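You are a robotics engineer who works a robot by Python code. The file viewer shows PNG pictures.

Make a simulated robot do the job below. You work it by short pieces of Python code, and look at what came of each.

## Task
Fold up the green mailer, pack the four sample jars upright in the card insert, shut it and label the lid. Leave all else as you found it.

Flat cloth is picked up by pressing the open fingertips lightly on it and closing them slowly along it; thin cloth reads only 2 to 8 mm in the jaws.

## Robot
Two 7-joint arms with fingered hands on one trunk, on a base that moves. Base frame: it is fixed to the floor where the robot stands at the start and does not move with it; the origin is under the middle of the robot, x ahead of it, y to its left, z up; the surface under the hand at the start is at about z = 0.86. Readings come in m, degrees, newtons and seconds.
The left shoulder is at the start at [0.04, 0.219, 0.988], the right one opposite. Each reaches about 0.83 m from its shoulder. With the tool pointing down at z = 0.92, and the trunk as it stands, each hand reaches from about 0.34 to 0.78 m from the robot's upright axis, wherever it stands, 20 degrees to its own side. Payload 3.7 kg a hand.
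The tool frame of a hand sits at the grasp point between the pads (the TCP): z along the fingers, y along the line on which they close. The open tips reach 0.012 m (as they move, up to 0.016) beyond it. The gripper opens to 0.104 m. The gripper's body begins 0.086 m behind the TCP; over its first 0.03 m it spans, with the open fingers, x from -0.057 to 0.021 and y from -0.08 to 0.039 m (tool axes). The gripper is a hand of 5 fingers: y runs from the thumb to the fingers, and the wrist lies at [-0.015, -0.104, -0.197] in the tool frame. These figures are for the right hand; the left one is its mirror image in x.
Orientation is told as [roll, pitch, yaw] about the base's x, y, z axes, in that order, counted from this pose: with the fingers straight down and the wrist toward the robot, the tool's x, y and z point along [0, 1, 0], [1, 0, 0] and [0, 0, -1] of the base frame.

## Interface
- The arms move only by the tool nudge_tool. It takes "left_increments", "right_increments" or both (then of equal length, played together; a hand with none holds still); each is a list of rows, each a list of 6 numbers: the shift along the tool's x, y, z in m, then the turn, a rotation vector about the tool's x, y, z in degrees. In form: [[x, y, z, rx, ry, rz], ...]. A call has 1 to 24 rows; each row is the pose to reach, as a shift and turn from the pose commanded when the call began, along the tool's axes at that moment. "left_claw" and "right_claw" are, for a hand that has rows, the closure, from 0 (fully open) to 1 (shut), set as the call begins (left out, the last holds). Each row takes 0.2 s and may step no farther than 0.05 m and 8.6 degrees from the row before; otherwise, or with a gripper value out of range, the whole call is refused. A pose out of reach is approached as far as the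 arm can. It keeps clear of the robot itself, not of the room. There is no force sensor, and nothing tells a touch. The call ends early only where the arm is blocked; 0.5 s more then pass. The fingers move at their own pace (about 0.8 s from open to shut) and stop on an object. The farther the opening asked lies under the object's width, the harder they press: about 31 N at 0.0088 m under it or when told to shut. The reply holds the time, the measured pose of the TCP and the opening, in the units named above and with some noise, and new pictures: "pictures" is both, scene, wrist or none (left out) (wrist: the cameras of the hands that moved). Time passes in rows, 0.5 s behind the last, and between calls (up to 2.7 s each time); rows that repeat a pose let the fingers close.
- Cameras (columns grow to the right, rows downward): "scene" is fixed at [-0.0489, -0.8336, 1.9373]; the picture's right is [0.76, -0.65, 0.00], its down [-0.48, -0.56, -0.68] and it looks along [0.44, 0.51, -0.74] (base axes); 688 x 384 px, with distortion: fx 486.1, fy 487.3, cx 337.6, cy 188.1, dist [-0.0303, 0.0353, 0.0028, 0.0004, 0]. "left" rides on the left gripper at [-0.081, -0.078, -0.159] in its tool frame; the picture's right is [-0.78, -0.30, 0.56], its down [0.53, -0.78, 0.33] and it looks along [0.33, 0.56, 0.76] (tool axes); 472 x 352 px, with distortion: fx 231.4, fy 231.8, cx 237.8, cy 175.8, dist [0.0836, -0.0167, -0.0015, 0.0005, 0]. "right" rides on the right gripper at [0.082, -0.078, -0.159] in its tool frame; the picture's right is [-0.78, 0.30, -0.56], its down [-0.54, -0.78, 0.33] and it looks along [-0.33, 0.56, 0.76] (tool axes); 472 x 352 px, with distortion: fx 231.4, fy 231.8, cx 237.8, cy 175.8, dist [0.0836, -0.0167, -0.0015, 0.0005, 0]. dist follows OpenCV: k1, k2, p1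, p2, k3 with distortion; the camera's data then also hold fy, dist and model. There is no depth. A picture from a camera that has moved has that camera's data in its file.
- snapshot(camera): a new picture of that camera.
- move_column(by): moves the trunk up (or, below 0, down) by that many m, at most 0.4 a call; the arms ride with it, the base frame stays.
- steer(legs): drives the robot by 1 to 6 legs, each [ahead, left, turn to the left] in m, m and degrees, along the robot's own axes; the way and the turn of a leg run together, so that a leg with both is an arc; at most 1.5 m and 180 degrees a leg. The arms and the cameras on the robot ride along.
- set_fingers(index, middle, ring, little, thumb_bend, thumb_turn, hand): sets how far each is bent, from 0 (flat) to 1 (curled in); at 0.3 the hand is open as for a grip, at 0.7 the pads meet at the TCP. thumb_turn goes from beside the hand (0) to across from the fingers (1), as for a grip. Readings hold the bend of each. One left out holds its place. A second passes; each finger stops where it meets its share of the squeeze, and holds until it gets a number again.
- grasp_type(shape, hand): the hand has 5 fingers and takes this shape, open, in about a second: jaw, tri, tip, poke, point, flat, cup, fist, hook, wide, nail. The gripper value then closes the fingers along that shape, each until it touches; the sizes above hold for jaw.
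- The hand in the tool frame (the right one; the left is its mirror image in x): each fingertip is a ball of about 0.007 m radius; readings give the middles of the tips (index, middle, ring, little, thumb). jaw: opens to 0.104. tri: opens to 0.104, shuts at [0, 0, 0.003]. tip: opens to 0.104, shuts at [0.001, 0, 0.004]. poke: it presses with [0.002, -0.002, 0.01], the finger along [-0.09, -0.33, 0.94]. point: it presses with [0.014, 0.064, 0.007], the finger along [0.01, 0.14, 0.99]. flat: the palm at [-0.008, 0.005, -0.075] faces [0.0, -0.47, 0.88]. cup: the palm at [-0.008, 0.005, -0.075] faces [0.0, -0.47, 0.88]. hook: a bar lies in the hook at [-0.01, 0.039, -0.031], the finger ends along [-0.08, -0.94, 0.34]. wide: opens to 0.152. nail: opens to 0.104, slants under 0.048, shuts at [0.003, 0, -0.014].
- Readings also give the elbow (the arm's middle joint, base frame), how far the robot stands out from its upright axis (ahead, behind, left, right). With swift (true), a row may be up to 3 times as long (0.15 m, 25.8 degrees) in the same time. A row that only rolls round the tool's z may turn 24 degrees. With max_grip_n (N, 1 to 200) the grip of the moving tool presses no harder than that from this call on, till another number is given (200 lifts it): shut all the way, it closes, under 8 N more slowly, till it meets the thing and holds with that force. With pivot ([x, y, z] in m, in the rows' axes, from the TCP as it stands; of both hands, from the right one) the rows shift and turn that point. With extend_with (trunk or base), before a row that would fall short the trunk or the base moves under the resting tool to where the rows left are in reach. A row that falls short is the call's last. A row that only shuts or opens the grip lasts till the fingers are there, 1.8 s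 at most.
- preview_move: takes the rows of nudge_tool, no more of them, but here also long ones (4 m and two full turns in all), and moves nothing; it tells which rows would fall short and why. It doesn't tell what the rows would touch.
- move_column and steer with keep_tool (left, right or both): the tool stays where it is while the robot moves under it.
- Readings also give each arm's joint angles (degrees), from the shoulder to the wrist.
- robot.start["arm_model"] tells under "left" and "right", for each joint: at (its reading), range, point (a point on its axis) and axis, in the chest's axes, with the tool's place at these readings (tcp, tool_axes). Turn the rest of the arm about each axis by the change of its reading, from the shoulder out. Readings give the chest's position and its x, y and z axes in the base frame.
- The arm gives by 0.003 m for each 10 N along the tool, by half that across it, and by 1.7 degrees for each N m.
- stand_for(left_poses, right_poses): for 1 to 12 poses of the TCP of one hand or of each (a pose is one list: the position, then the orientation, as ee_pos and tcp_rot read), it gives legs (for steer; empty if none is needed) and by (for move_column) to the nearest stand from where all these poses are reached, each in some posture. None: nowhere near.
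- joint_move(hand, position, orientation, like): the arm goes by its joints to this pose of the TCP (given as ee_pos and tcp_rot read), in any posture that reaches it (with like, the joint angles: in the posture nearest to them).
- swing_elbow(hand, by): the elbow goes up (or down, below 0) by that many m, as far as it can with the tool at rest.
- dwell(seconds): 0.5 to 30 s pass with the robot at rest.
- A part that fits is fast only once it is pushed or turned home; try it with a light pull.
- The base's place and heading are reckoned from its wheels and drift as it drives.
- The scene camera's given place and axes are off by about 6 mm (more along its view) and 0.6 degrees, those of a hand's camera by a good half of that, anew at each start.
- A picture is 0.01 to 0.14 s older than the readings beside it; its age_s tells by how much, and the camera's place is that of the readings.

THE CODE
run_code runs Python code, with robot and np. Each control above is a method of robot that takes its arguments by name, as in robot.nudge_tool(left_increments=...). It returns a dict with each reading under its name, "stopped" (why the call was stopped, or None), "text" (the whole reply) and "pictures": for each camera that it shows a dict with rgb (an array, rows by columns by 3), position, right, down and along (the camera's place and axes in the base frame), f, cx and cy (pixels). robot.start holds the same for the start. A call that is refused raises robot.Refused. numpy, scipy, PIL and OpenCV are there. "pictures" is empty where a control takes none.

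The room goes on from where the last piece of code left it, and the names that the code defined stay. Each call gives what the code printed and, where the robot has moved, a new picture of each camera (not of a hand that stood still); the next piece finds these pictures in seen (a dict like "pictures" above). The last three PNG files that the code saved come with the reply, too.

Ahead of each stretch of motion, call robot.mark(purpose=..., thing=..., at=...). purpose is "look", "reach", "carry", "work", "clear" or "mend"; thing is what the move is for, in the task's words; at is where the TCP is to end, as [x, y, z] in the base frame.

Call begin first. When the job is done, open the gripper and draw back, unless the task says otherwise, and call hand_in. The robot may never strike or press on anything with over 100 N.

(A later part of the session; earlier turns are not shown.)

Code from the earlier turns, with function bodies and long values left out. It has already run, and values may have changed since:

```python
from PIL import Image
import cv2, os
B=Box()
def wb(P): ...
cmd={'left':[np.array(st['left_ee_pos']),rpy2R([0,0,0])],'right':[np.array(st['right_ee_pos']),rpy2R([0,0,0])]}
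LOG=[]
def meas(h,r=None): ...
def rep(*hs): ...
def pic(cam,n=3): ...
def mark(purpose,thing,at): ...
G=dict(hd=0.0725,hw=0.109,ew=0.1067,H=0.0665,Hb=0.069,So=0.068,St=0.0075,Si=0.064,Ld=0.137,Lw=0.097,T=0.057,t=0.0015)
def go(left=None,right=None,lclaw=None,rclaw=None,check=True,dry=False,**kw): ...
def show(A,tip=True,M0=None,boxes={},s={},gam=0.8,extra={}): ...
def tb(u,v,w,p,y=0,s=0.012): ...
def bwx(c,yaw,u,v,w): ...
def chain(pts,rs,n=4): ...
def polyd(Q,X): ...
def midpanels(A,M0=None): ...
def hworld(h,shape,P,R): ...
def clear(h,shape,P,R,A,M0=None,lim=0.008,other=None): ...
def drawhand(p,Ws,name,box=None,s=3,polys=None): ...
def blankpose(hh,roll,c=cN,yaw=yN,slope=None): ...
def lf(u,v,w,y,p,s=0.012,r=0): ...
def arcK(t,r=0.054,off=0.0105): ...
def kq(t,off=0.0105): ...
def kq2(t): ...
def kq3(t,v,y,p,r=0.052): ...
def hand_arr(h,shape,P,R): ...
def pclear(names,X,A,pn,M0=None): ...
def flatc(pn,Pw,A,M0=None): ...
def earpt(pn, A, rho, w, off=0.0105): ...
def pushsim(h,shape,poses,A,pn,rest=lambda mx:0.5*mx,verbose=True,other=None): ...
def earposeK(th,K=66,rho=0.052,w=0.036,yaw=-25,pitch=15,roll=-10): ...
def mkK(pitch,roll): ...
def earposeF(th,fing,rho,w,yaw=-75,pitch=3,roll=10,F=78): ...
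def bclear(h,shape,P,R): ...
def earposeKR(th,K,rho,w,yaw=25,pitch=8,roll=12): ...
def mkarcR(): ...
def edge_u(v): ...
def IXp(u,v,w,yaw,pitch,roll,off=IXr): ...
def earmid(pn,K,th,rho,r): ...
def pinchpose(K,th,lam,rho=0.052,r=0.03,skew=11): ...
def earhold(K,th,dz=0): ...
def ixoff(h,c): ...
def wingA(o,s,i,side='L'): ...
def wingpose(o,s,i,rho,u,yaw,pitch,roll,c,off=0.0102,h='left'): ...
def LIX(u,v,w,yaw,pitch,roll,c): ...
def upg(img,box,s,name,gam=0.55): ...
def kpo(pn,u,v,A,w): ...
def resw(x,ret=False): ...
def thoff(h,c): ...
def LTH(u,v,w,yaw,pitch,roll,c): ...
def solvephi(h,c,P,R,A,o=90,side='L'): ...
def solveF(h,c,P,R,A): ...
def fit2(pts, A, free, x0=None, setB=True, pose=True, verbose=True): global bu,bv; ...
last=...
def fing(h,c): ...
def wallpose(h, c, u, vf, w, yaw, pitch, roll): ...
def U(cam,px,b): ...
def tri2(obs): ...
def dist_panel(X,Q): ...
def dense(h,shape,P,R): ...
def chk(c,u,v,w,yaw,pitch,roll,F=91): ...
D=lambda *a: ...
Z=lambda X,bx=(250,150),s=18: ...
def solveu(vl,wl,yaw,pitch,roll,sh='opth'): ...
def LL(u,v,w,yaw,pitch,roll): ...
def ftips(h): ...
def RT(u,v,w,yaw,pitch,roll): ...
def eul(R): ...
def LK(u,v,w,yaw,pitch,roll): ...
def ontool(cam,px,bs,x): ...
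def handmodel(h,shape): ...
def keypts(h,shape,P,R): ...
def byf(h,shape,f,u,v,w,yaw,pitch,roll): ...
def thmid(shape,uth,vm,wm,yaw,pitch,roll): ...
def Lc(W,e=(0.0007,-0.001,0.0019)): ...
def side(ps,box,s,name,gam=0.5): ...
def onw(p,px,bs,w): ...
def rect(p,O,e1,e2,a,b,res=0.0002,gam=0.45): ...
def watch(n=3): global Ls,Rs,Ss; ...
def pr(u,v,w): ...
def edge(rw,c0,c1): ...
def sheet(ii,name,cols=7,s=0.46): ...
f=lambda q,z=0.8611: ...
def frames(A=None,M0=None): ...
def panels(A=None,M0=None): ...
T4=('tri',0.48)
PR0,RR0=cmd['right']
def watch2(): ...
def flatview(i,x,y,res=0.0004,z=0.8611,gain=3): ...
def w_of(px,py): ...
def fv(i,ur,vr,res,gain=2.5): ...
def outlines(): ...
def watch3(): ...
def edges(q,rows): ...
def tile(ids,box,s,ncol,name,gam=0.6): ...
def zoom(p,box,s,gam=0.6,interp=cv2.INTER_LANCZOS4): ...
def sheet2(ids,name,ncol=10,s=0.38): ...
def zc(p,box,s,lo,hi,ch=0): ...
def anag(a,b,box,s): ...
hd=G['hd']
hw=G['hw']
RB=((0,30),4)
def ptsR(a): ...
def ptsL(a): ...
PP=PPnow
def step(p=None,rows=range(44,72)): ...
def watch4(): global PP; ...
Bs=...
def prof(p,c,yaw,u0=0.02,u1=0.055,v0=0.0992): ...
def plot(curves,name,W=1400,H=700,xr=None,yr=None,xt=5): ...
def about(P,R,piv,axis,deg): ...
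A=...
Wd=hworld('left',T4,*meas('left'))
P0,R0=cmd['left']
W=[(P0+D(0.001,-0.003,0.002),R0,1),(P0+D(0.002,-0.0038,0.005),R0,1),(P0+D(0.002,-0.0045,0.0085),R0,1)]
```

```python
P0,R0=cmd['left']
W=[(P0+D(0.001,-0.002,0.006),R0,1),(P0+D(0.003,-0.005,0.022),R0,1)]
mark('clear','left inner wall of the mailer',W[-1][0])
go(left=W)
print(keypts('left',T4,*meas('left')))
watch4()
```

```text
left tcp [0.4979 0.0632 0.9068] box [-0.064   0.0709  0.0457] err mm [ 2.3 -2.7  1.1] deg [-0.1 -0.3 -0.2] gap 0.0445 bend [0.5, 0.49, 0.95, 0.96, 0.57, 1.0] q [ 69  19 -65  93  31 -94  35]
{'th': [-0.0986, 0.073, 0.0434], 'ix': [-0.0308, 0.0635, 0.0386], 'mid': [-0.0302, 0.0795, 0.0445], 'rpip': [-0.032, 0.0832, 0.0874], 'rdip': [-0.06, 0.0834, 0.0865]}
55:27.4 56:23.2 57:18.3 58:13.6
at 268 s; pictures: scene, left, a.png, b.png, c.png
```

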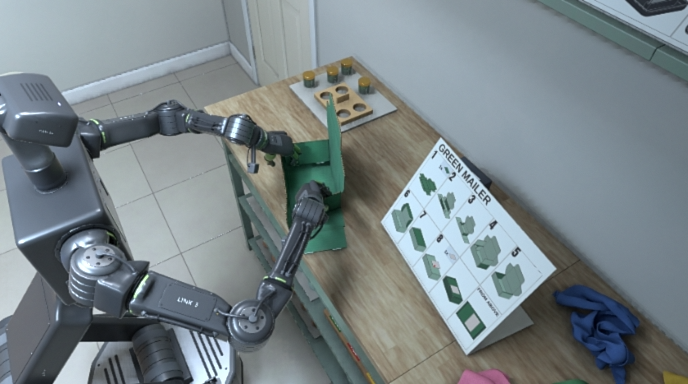

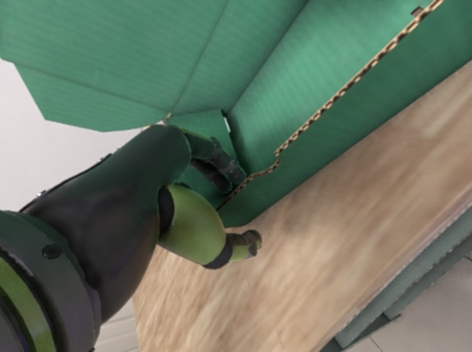

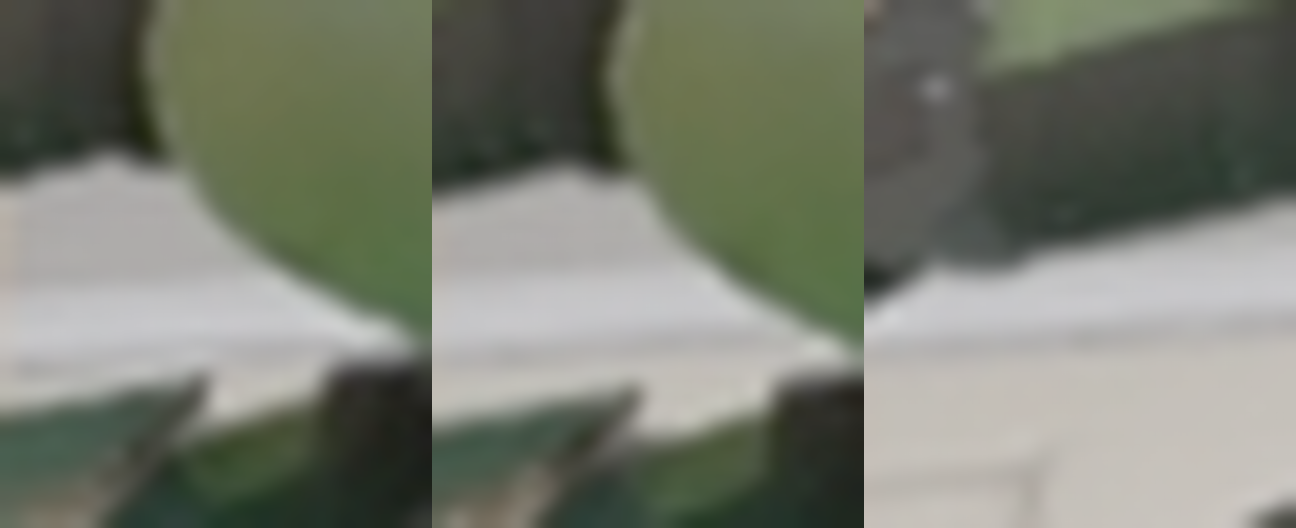

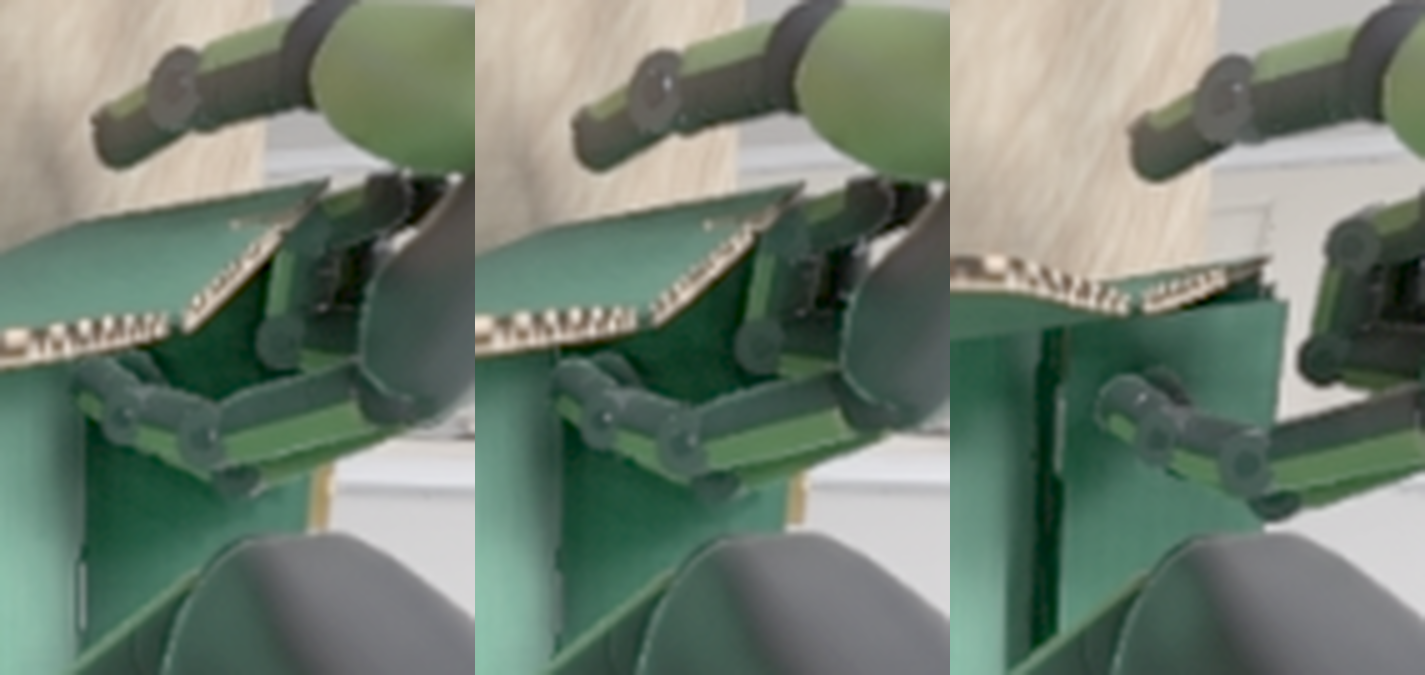

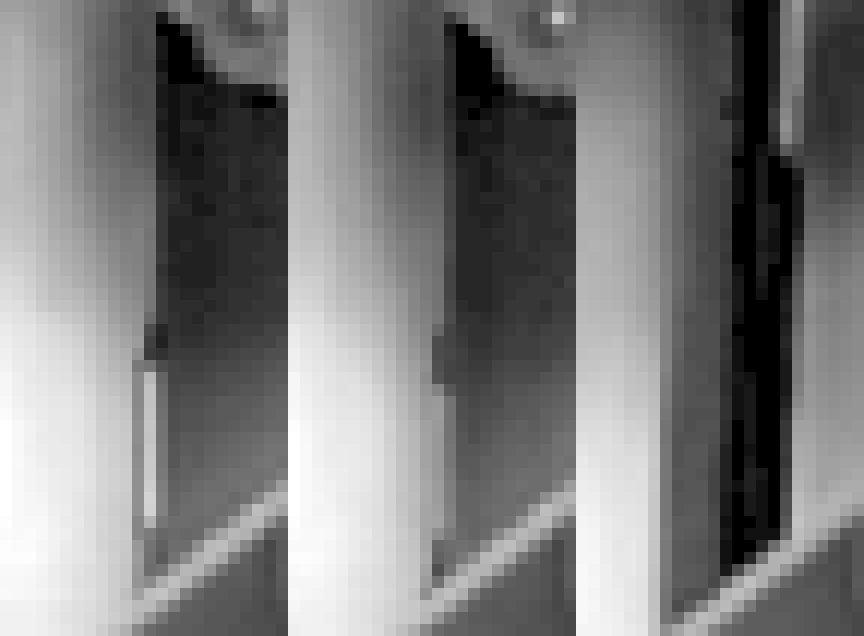

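```python
PP['scene']=pic('scene',8)
Image.fromarray(zoom(PP['right'],(0,30,340,352),4,0.6)).save('a.png')
Image.fromarray(zoom(PP['left'],(0,0,472,352),3,0.7)).save('b.png')
Image.fromarray(zoom(PP['scene'],(230,80,380,270),6,0.7)).save('c.png')
step(rows=range(78,100))
```

```text
81:16.3 82:16.6 83:15.8 84:15.9 85:16.0 86:16.4 87:18.6 88:18.8 89:19.3 90:21.6 91:21.9 92:21.9 93:22.0 94:21.8 95:21.8 96:21.8 97:21.8 98:21.7 99:21.8
at 268 s; pictures: a.png, b.png, c.png
```

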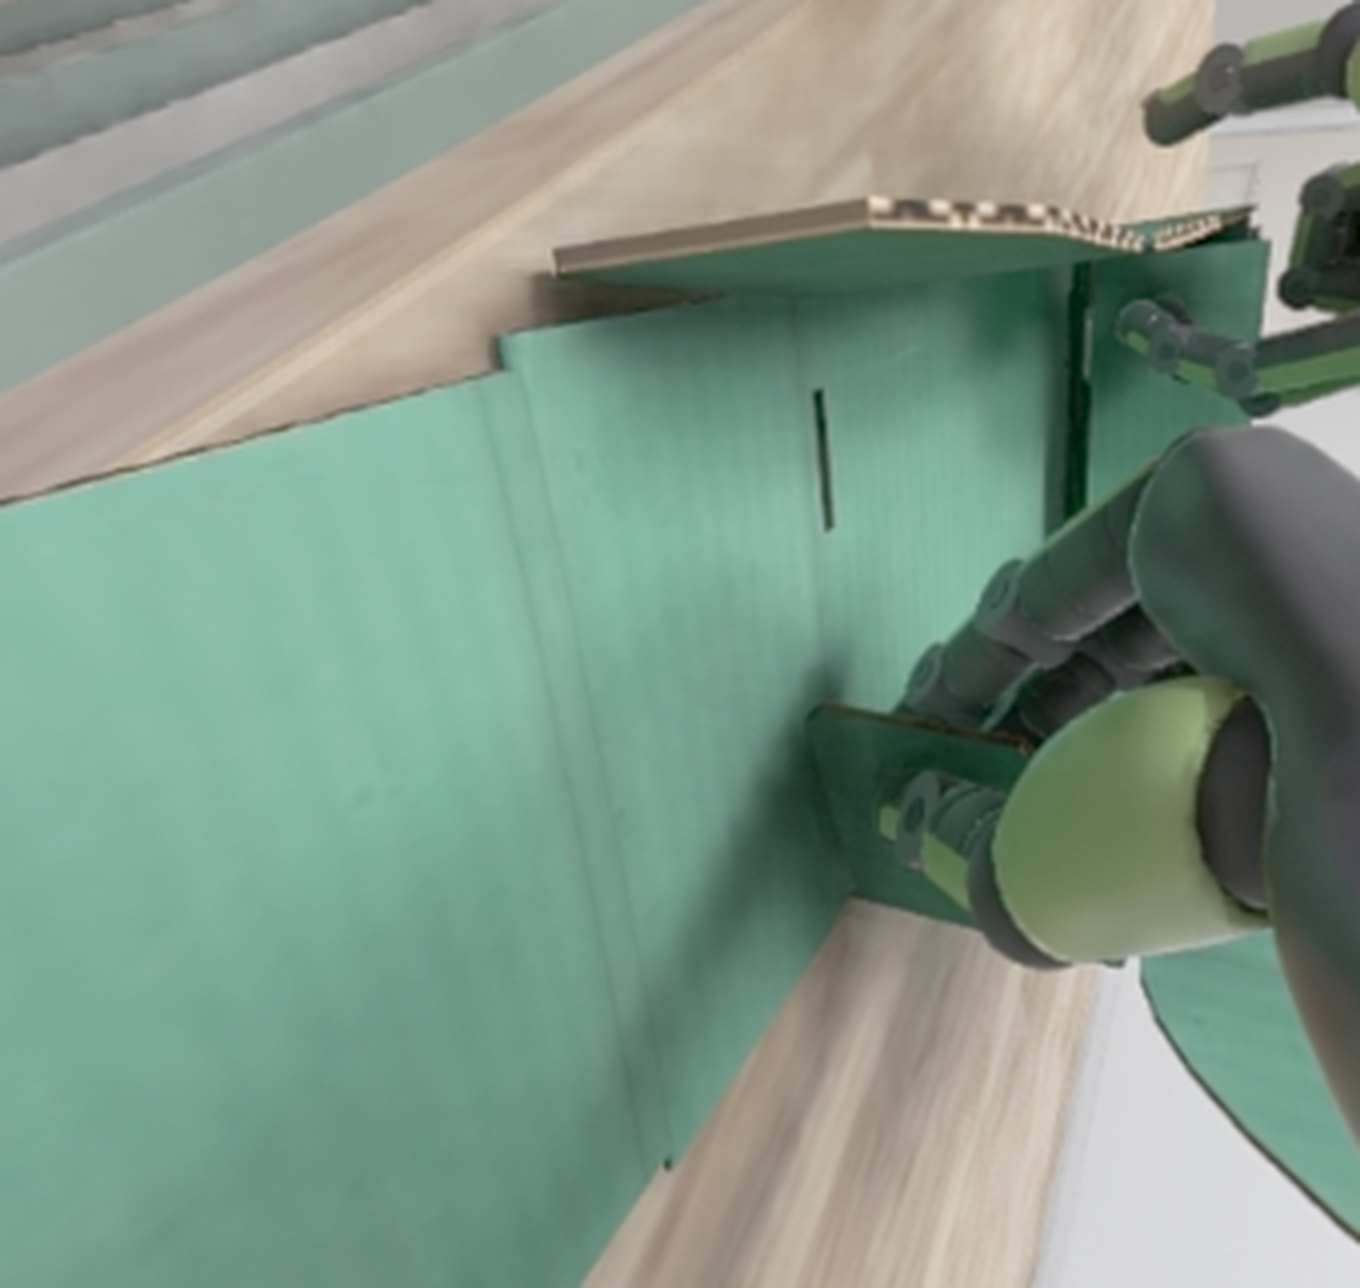

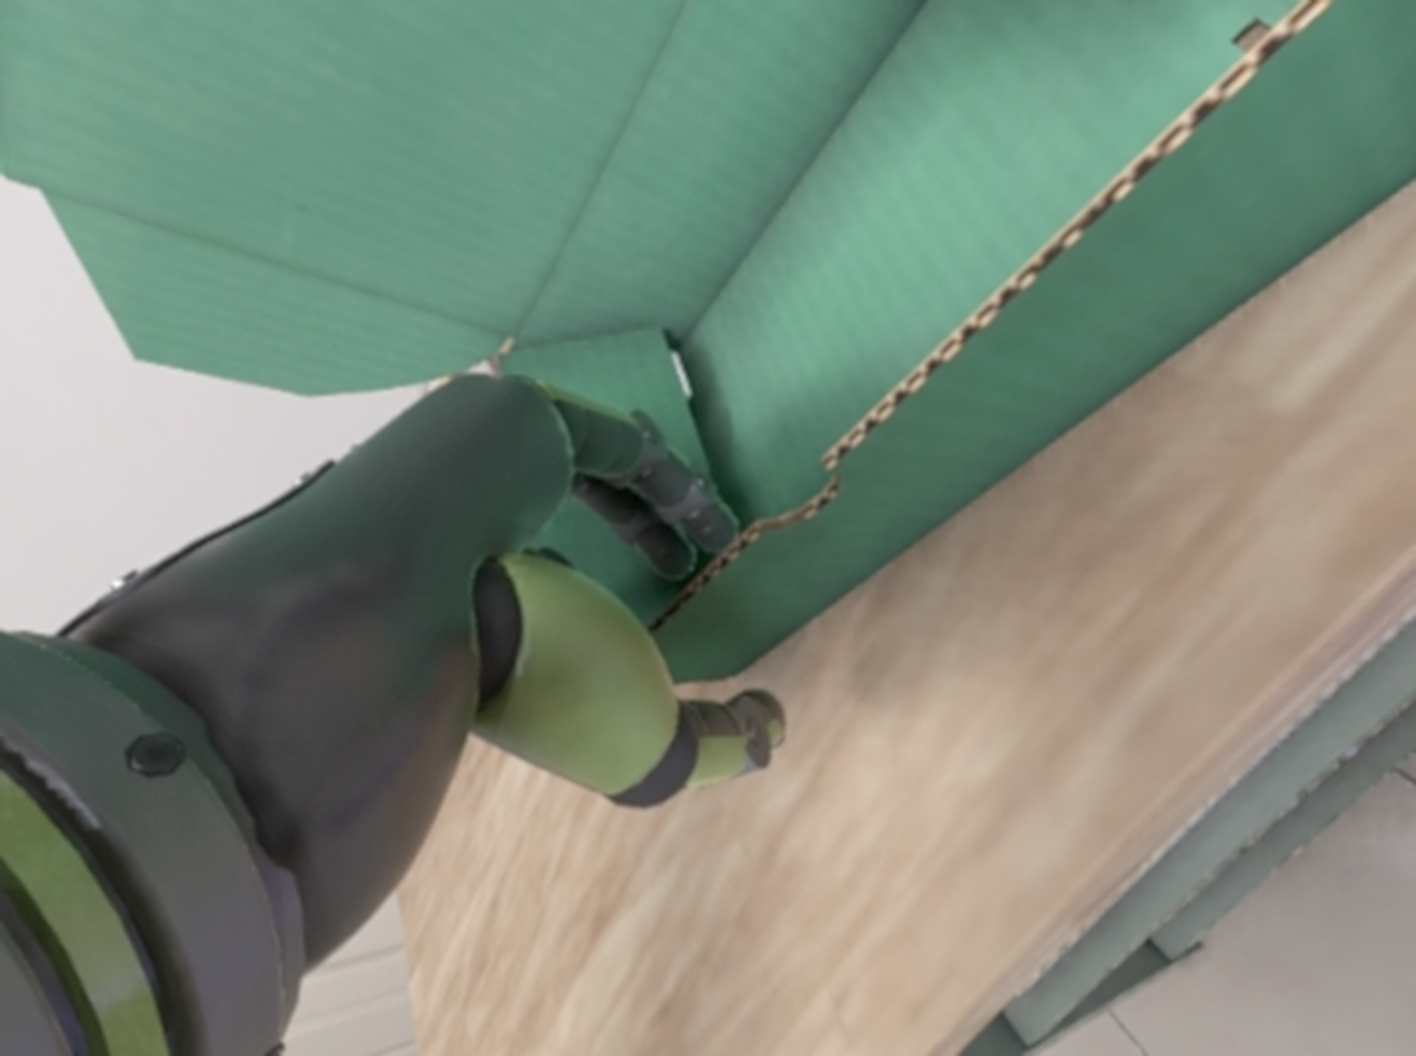

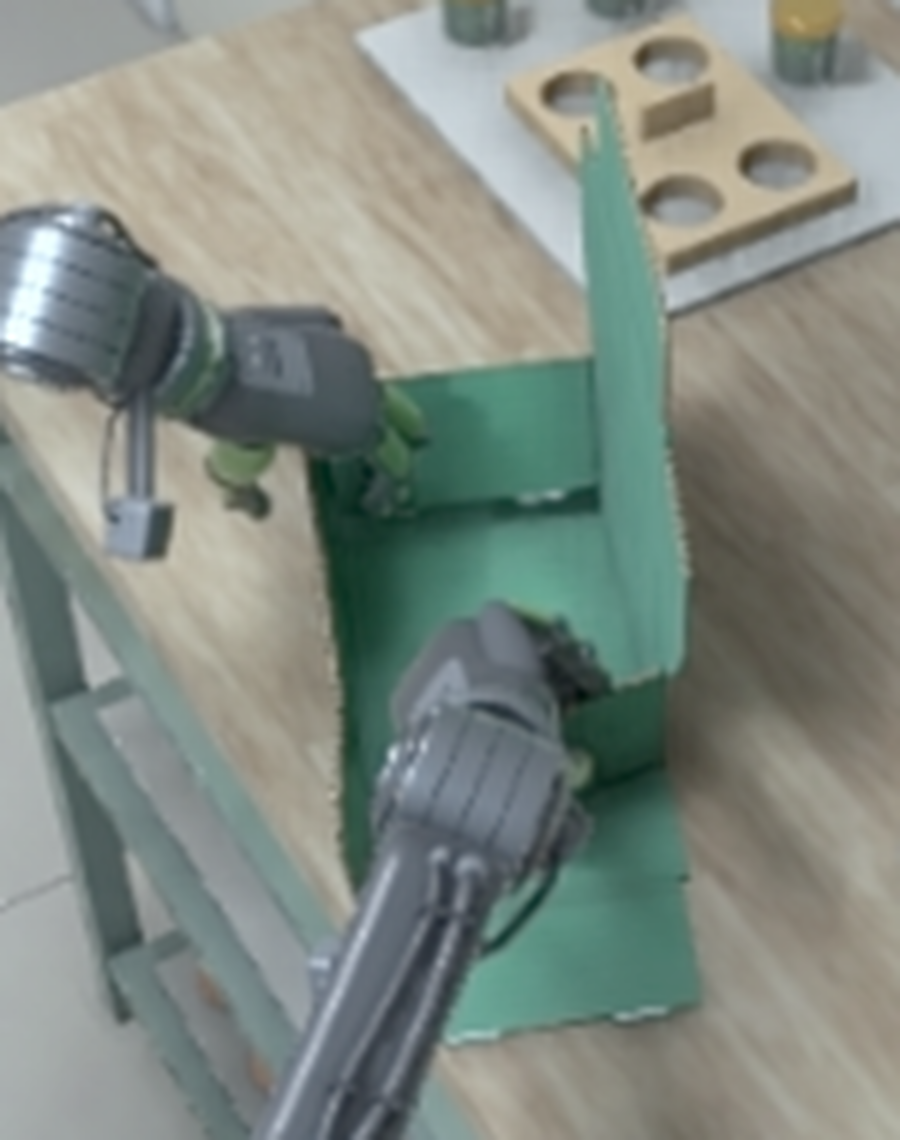

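```python
v3=hw+G['So']+G['St']+G['Si']
A.update(oL=90,sL=68,iL=85,K=90.5)
pts=ptsR([(1066,238),(1256,206),(554,249),(867,197),(500,336),(668,1166),(852,897),(1150,228)])[1:]+ptsL([(822,462),(750,524)])+[('left','K',hd+G['Hb'],0.0965,0,(512,341)),('left','iL',0.0652,v3,-0.003,(662,328)),('right','iL',-0.0652,v3,-0.003,(1092,262),RB),('left','base',0.053,-0.0982,0,(1233,41)),('left','base',0.053,-0.1032,0,(1256,19))]
A=fit2(pts,A,['F','eFR','iL'])
print('now',keypts('left',T4,*meas('left'))); rep(); print(eul(cmd['left'][1]),keypts('left',T4,*cmd['left']),eul(cmd['right'][1]))
show(A,gam=0.7,boxes={'right':(180,10,370,180),'left':(130,80,320,260)},s={'right':6,'left':6})
```

```text
d [13.2  0.6] -5.38 {'F': np.float64(82.4), 'eFR': np.float64(-7.1), 'iL': np.float64(79.6)} res [ 2.3  2.8  1.9  5.9  6.1  0.9  0.8  2.9  3.7  1.7  1.8  2.1 79.8 81.7] B [ 0.538  -0.0278  0.8611] -31.13
now {'th': [-0.116, 0.056, 0.0434], 'ix': [-0.0476, 0.053, 0.0386], 'mid': [-0.0485, 0.0689, 0.0445], 'rpip': [-0.0506, 0.0724, 0.0874], 'rdip': [-0.0785, 0.07, 0.0865]}
left tcp [0.4979 0.0632 0.9068] box [-0.0814  0.0572  0.0457] err mm [ 2.5 -2.5  1.1] deg [-0.1 -0.3 -0.2] gap 0.0445 bend [0.5, 0.49, 0.95, 0.96, 0.57, 1.0] q [ 69  19 -65  93  31 -94  35]
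right tcp [ 0.4914 -0.1399  0.8914] box [ 0.0181 -0.12    0.0303] err mm [-0.2 -1.4  0.3] deg [-0.2  0.1 -0.1] gap 0.0 bend [0.7, 0.71, 0.72, 0.73, 0.69, 1.0] q [ 66  44 -67  90  90 -44 -78]
[ 3.9 -1.2 20.3] {'th': [-0.1185, 0.0584, 0.0426], 'ix': [-0.0501, 0.0557, 0.0373], 'mid': [-0.0511, 0.0716, 0.0432], 'rpip': [-0.053, 0.075, 0.0862], 'rdip': [-0.0809, 0.0725, 0.0855]} [119.3  -0.  -42. ]
at 268 s; pictures: a.png, b.png, c.png
```

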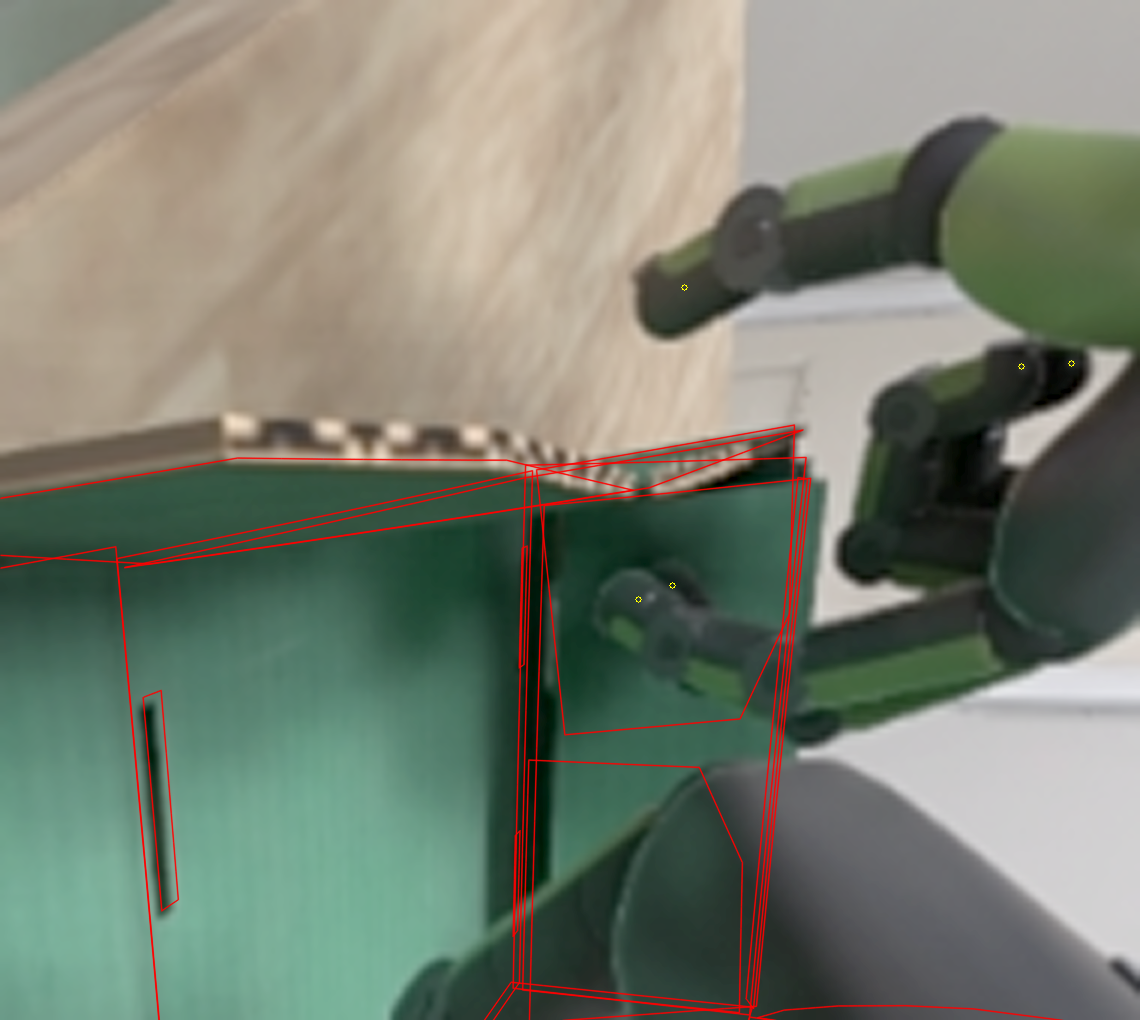

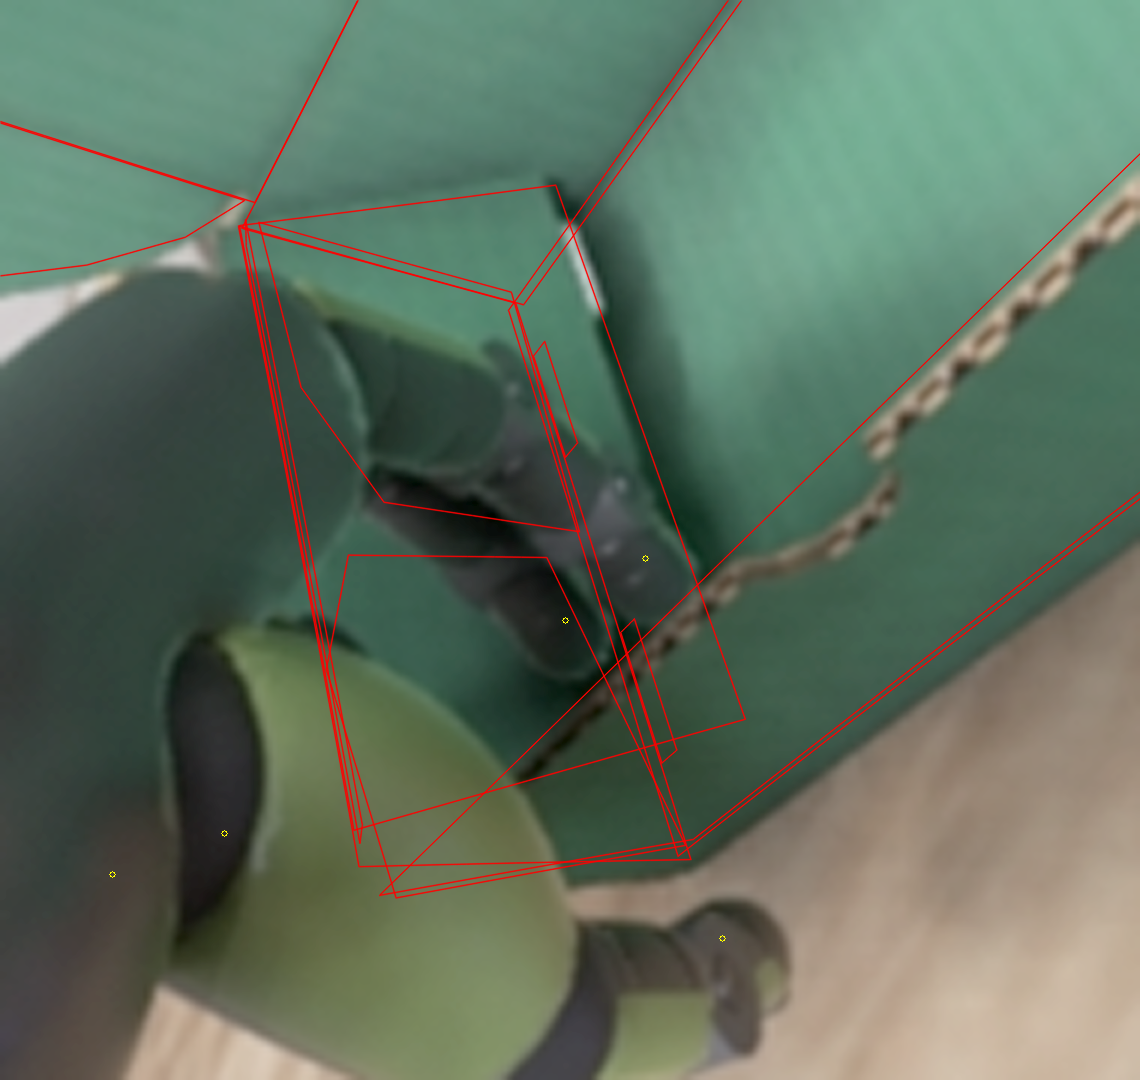

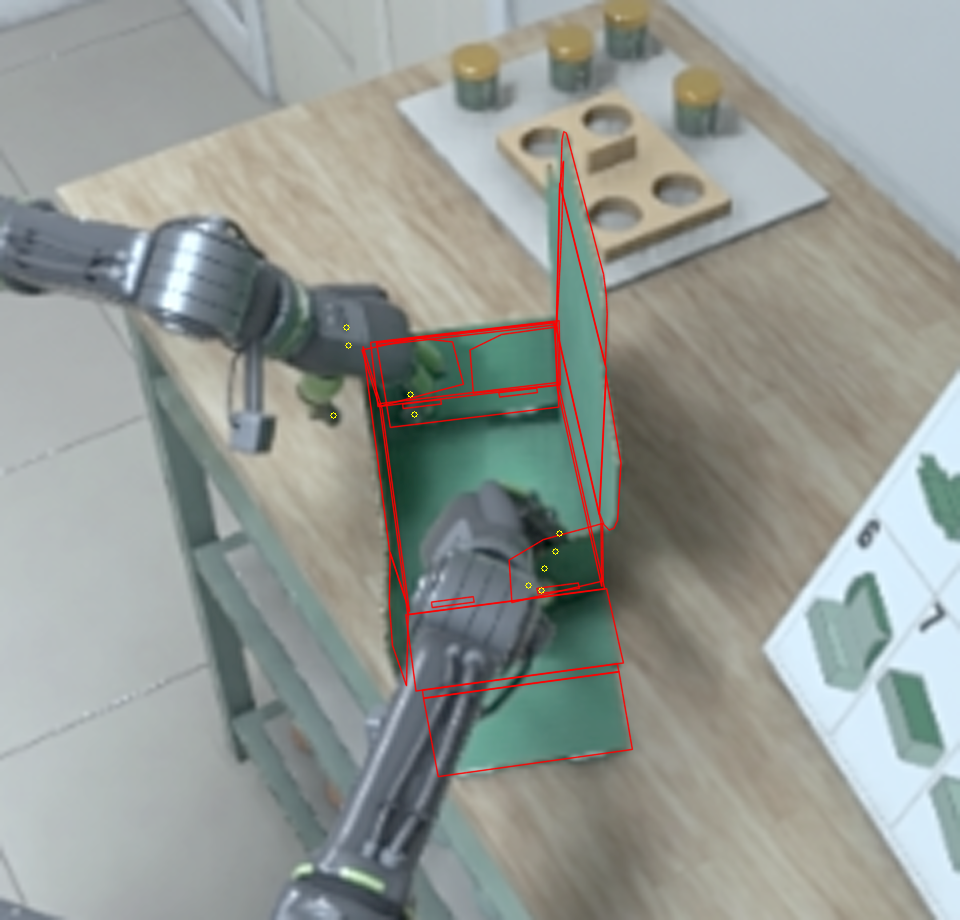

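```python
A=fit2(pts[:-2]+[('left','base',-0.023,-0.0982,0,(1233,41))],A,['F','eFR','iL'])
PRe=cmd['right'][0].copy()
Ph=PRe+D(0.0015,0.0015,-0.0108)
W=[tuple(cmd['left'])+(1,),thmid(T4,-0.098,0.071,0.050,-3,-1,18.5)+(1,),thmid(T4,-0.0832,0.072,0.052,-8,-1,17.8)+(2,),thmid(T4,-0.0832,0.085,0.049,-8.5,-1,17.8)+(1,),thmid(T4,-0.0832,0.0925,0.044,-9,-1,17.8)+(1,),thmid(T4,-0.0832,0.0952,0.041,-9,-1,17.8)+(1,)]
for w_ in W: print(keypts('left',T4,*w_[:2]))
mark('mend','left inner wall of the mailer',W[-1][0])
go(left=W,right=[(Ph,RR0,1),(Ph,RR0,6)],lclaw=0.48)
print(keypts('left',T4,*meas('left')),last['left_fingertips'])
def watch5(y0=78):
    global PP
    PP={'right':pic('right',6),'left':pic('left',3),'scene':pic('scene',6)}
    Image.fromarray(zoom(PP['right'],(0,30,340,352),4,0.6)).save('a.png')
    Image.fromarray(zoom(PP['left'],(0,0,472,352),3,0.7)).save('b.png')
    Rs=[p for p in LOG if p['cam']=='right'][-2:]
    a=np.hstack([zoom(q,(300,y0-4,330,y0+26),15,0.6) for q in Rs]); b=np.hstack([zoom(q,(252,y0+15,282,y0+85),15,0.5,cv2.INTER_CUBIC) for q in Rs])
    Image.fromarray(np.vstack([a,b])).save('c.png')
    step(rows=range(y0,y0+24))
watch5()
```

```text
d [-0.8 -1.6] -0.1 {'F': np.float64(82.7), 'eFR': np.float64(-7.2), 'iL': np.float64(81.4)} res [1.8 5.1 0.6 3.3 3.3 1.3 0.2 4.9 5.9 2.6 2.5 2.7 6.4] B [ 0.5372 -0.0294  0.8611] -31.23
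{'th': [-0.1187, 0.06, 0.0426], 'ix': [-0.0504, 0.0573, 0.0373], 'mid': [-0.0513, 0.0732, 0.0432], 'rpip': [-0.0532, 0.0767, 0.0862], 'rdip': [-0.0811, 0.0741, 0.0855]}
{'th': [-0.098, 0.0659, 0.0493], 'ix': [-0.0304, 0.0549, 0.0446], 'mid': [-0.0295, 0.071, 0.05], 'rpip': [-0.0311, 0.076, 0.0928], 'rdip': [-0.0591, 0.0768, 0.092]}
{'th': [-0.0832, 0.0729, 0.0515], 'ix': [-0.0168, 0.056, 0.0468], 'mid': [-0.0145, 0.072, 0.052], 'rpip': [-0.0155, 0.0776, 0.0947], 'rdip': [-0.0434, 0.0809, 0.094]}
{'th': [-0.0832, 0.0865, 0.0485], 'ix': [-0.017, 0.069, 0.0438], 'mid': [-0.0145, 0.085, 0.049], 'rpip': [-0.0155, 0.0906, 0.0917], 'rdip': [-0.0433, 0.0941, 0.091]}
{'th': [-0.0832, 0.0946, 0.0435], 'ix': [-0.0171, 0.0765, 0.0388], 'mid': [-0.0145, 0.0925, 0.044], 'rpip': [-0.0154, 0.0981, 0.0867], 'rdip': [-0.0432, 0.1019, 0.086]}
{'th': [-0.0832, 0.0973, 0.0405], 'ix': [-0.0171, 0.0792, 0.0358], 'mid': [-0.0145, 0.0952, 0.041], 'rpip': [-0.0154, 0.1008, 0.0837], 'rdip': [-0.0432, 0.1046, 0.083]}
left tcp [0.5411 0.0684 0.9084] box [-0.0474  0.0856  0.0473] err mm [ 1.8 -5.3  4.6] deg [-0.1 -0.7 -0.6] gap 0.0545 bend [0.5, 0.49, 0.95, 0.96, 0.48, 1.0] q [ 69  22 -61  85  40 -79  17]
right tcp [ 0.4944 -0.1386  0.8882] box [ 0.02   -0.1156  0.0271] err mm [ 0.2 -0.3  7.9] deg [ 0.3 -0.6 -0.1] gap 0.0 bend [0.7, 0.71, 0.72, 0.73, 0.69, 1.0] q [ 66  44 -67  89  90 -43 -79]
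{'th': [-0.0813, 0.0923, 0.0446], 'ix': [-0.0154, 0.0736, 0.0408], 'mid': [-0.0127, 0.0895, 0.046], 'rpip': [-0.0141, 0.0952, 0.0887], 'rdip': [-0.0418, 0.0993, 0.0876]} [[-0.0092, 0.0344, 0.0038], [0.0089, 0.034, 0.0038], [0.0258, -0.0057, -0.0562], [0.0372, -0.0078, -0.0617], [-0.0012, -0.0353, 0.0025]]
80:27.4 81:19.7 87:17.5 88:16.4 89:16.7 90:16.9 91:16.9 92:17.4 93:19.4 94:19.6 95:20.0 96:22.4 97:22.6 98:22.6 99:22.7 100:22.7 101:22.5
at 270 s; pictures: scene, left, a.png, b.png, c.png
```

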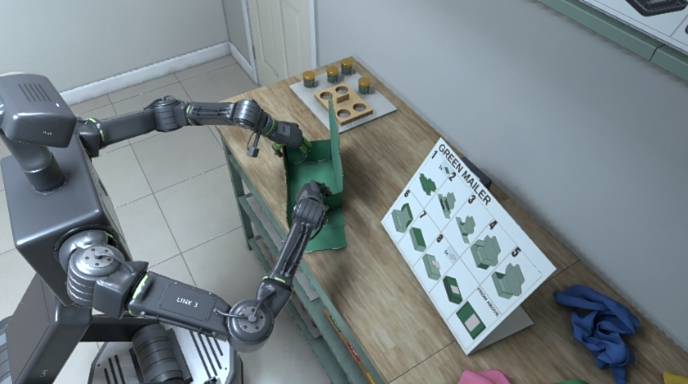

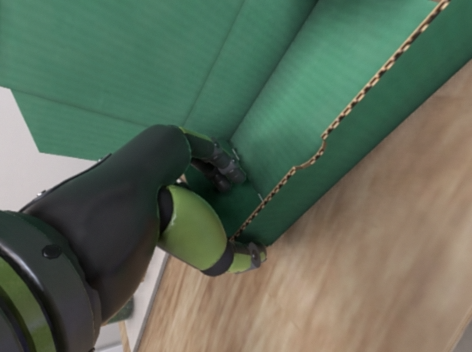

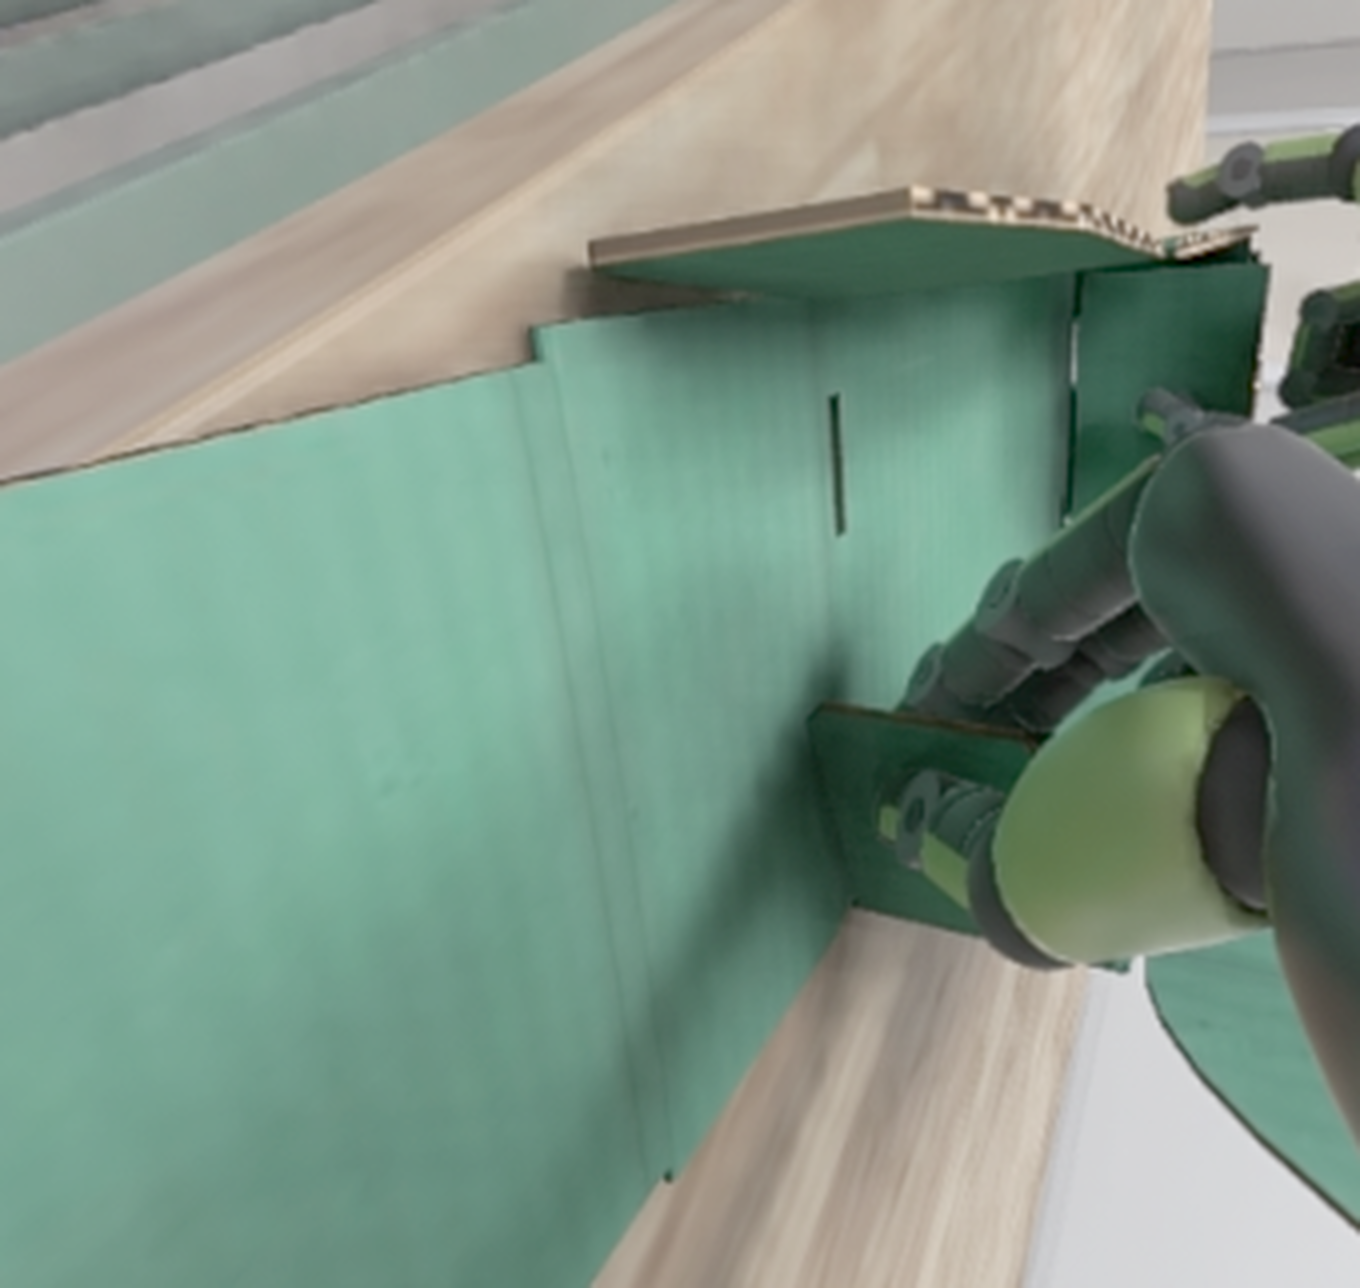

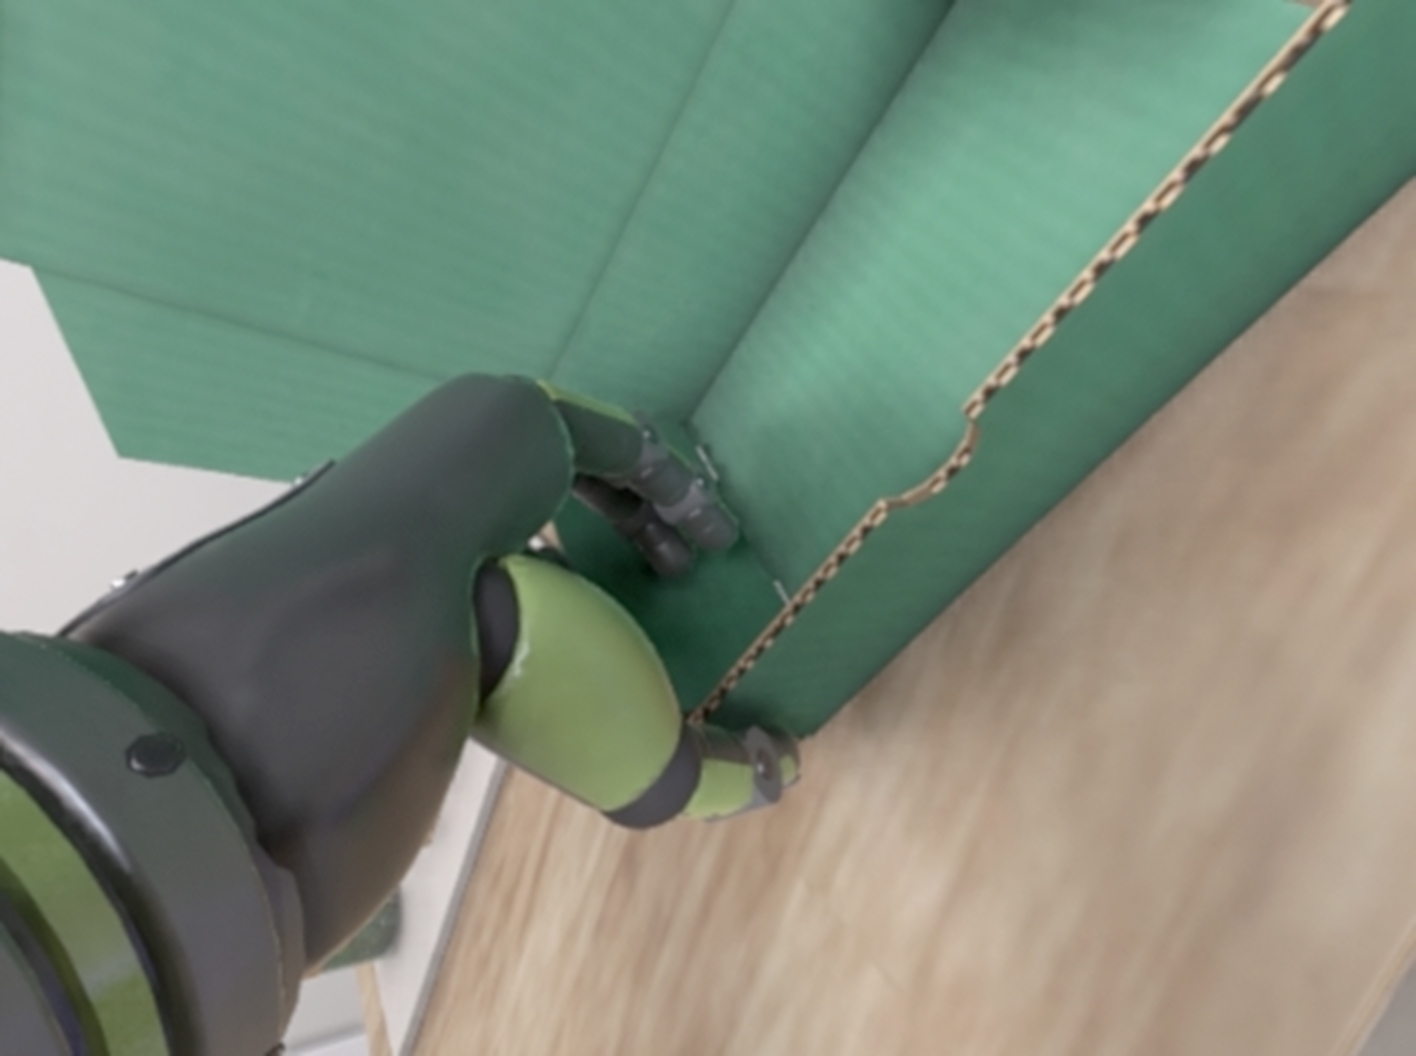

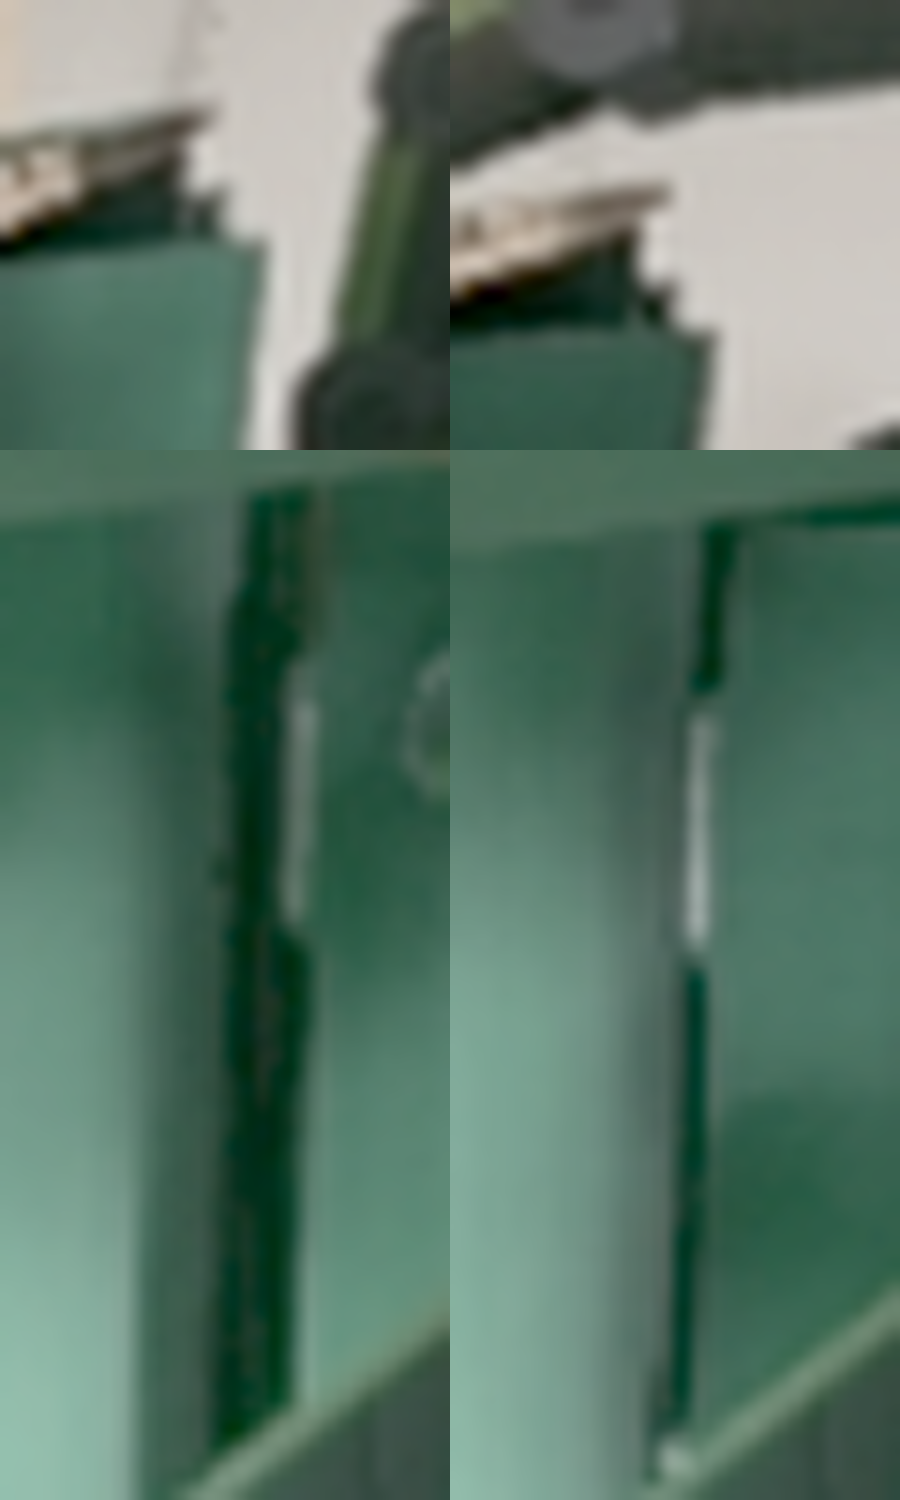

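```python
pts=ptsR([(1066,238),(1256,227),(589,241),(909,187),(533,328),(668,1180),(854,906),(1175,240)])[1:]+ptsL([(963,408),(880,499)])+[('right','oL',-0.0722,hw+G['So'],0,(1259,251),RB),('right','iL',-0.0652,v3,-0.003,(1084,273),RB),('left','iL',0.0652,v3,-0.003,(684,421)),('right','base',-0.053,-0.0982,0,(839,393),RB),('right','base',-0.023,-0.0982,0,(846,533),RB)]
A.update(sL=68,iL=104)
A=fit2(pts,A,['F','eFR','iL'])
print('now',keypts('left',T4,*meas('left'))); print(eul(cmd['left'][1]),keypts('left',T4,*cmd['left']))
show(A,gam=0.7,boxes={'right':(180,40,370,210),'left':(160,100,350,280)},s={'right':6,'left':6})
```

```text
d [ 4.8 -1.1] -1.66 {'F': np.float64(82.2), 'eFR': np.float64(-7.6), 'iL': np.float64(99.3)} res [1.  4.5 1.7 4.1 2.7 2.3 0.7 3.7 4.  0.2 1.6 0.6 1.4 1.4] B [ 0.542  -0.0305  0.8611] -32.88
now {'th': [-0.0885, 0.0882, 0.0446], 'ix': [-0.0221, 0.0714, 0.0408], 'mid': [-0.0199, 0.0874, 0.046], 'rpip': [-0.0214, 0.0931, 0.0887], 'rdip': [-0.0493, 0.0963, 0.0876]}
[-7.3 -1.  17.8] {'th': [-0.0905, 0.0932, 0.0405], 'ix': [-0.024, 0.077, 0.0358], 'mid': [-0.0219, 0.0931, 0.041], 'rpip': [-0.023, 0.0987, 0.0837], 'rdip': [-0.0508, 0.1016, 0.083]}
at 270 s; pictures: a.png, b.png, c.png
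```

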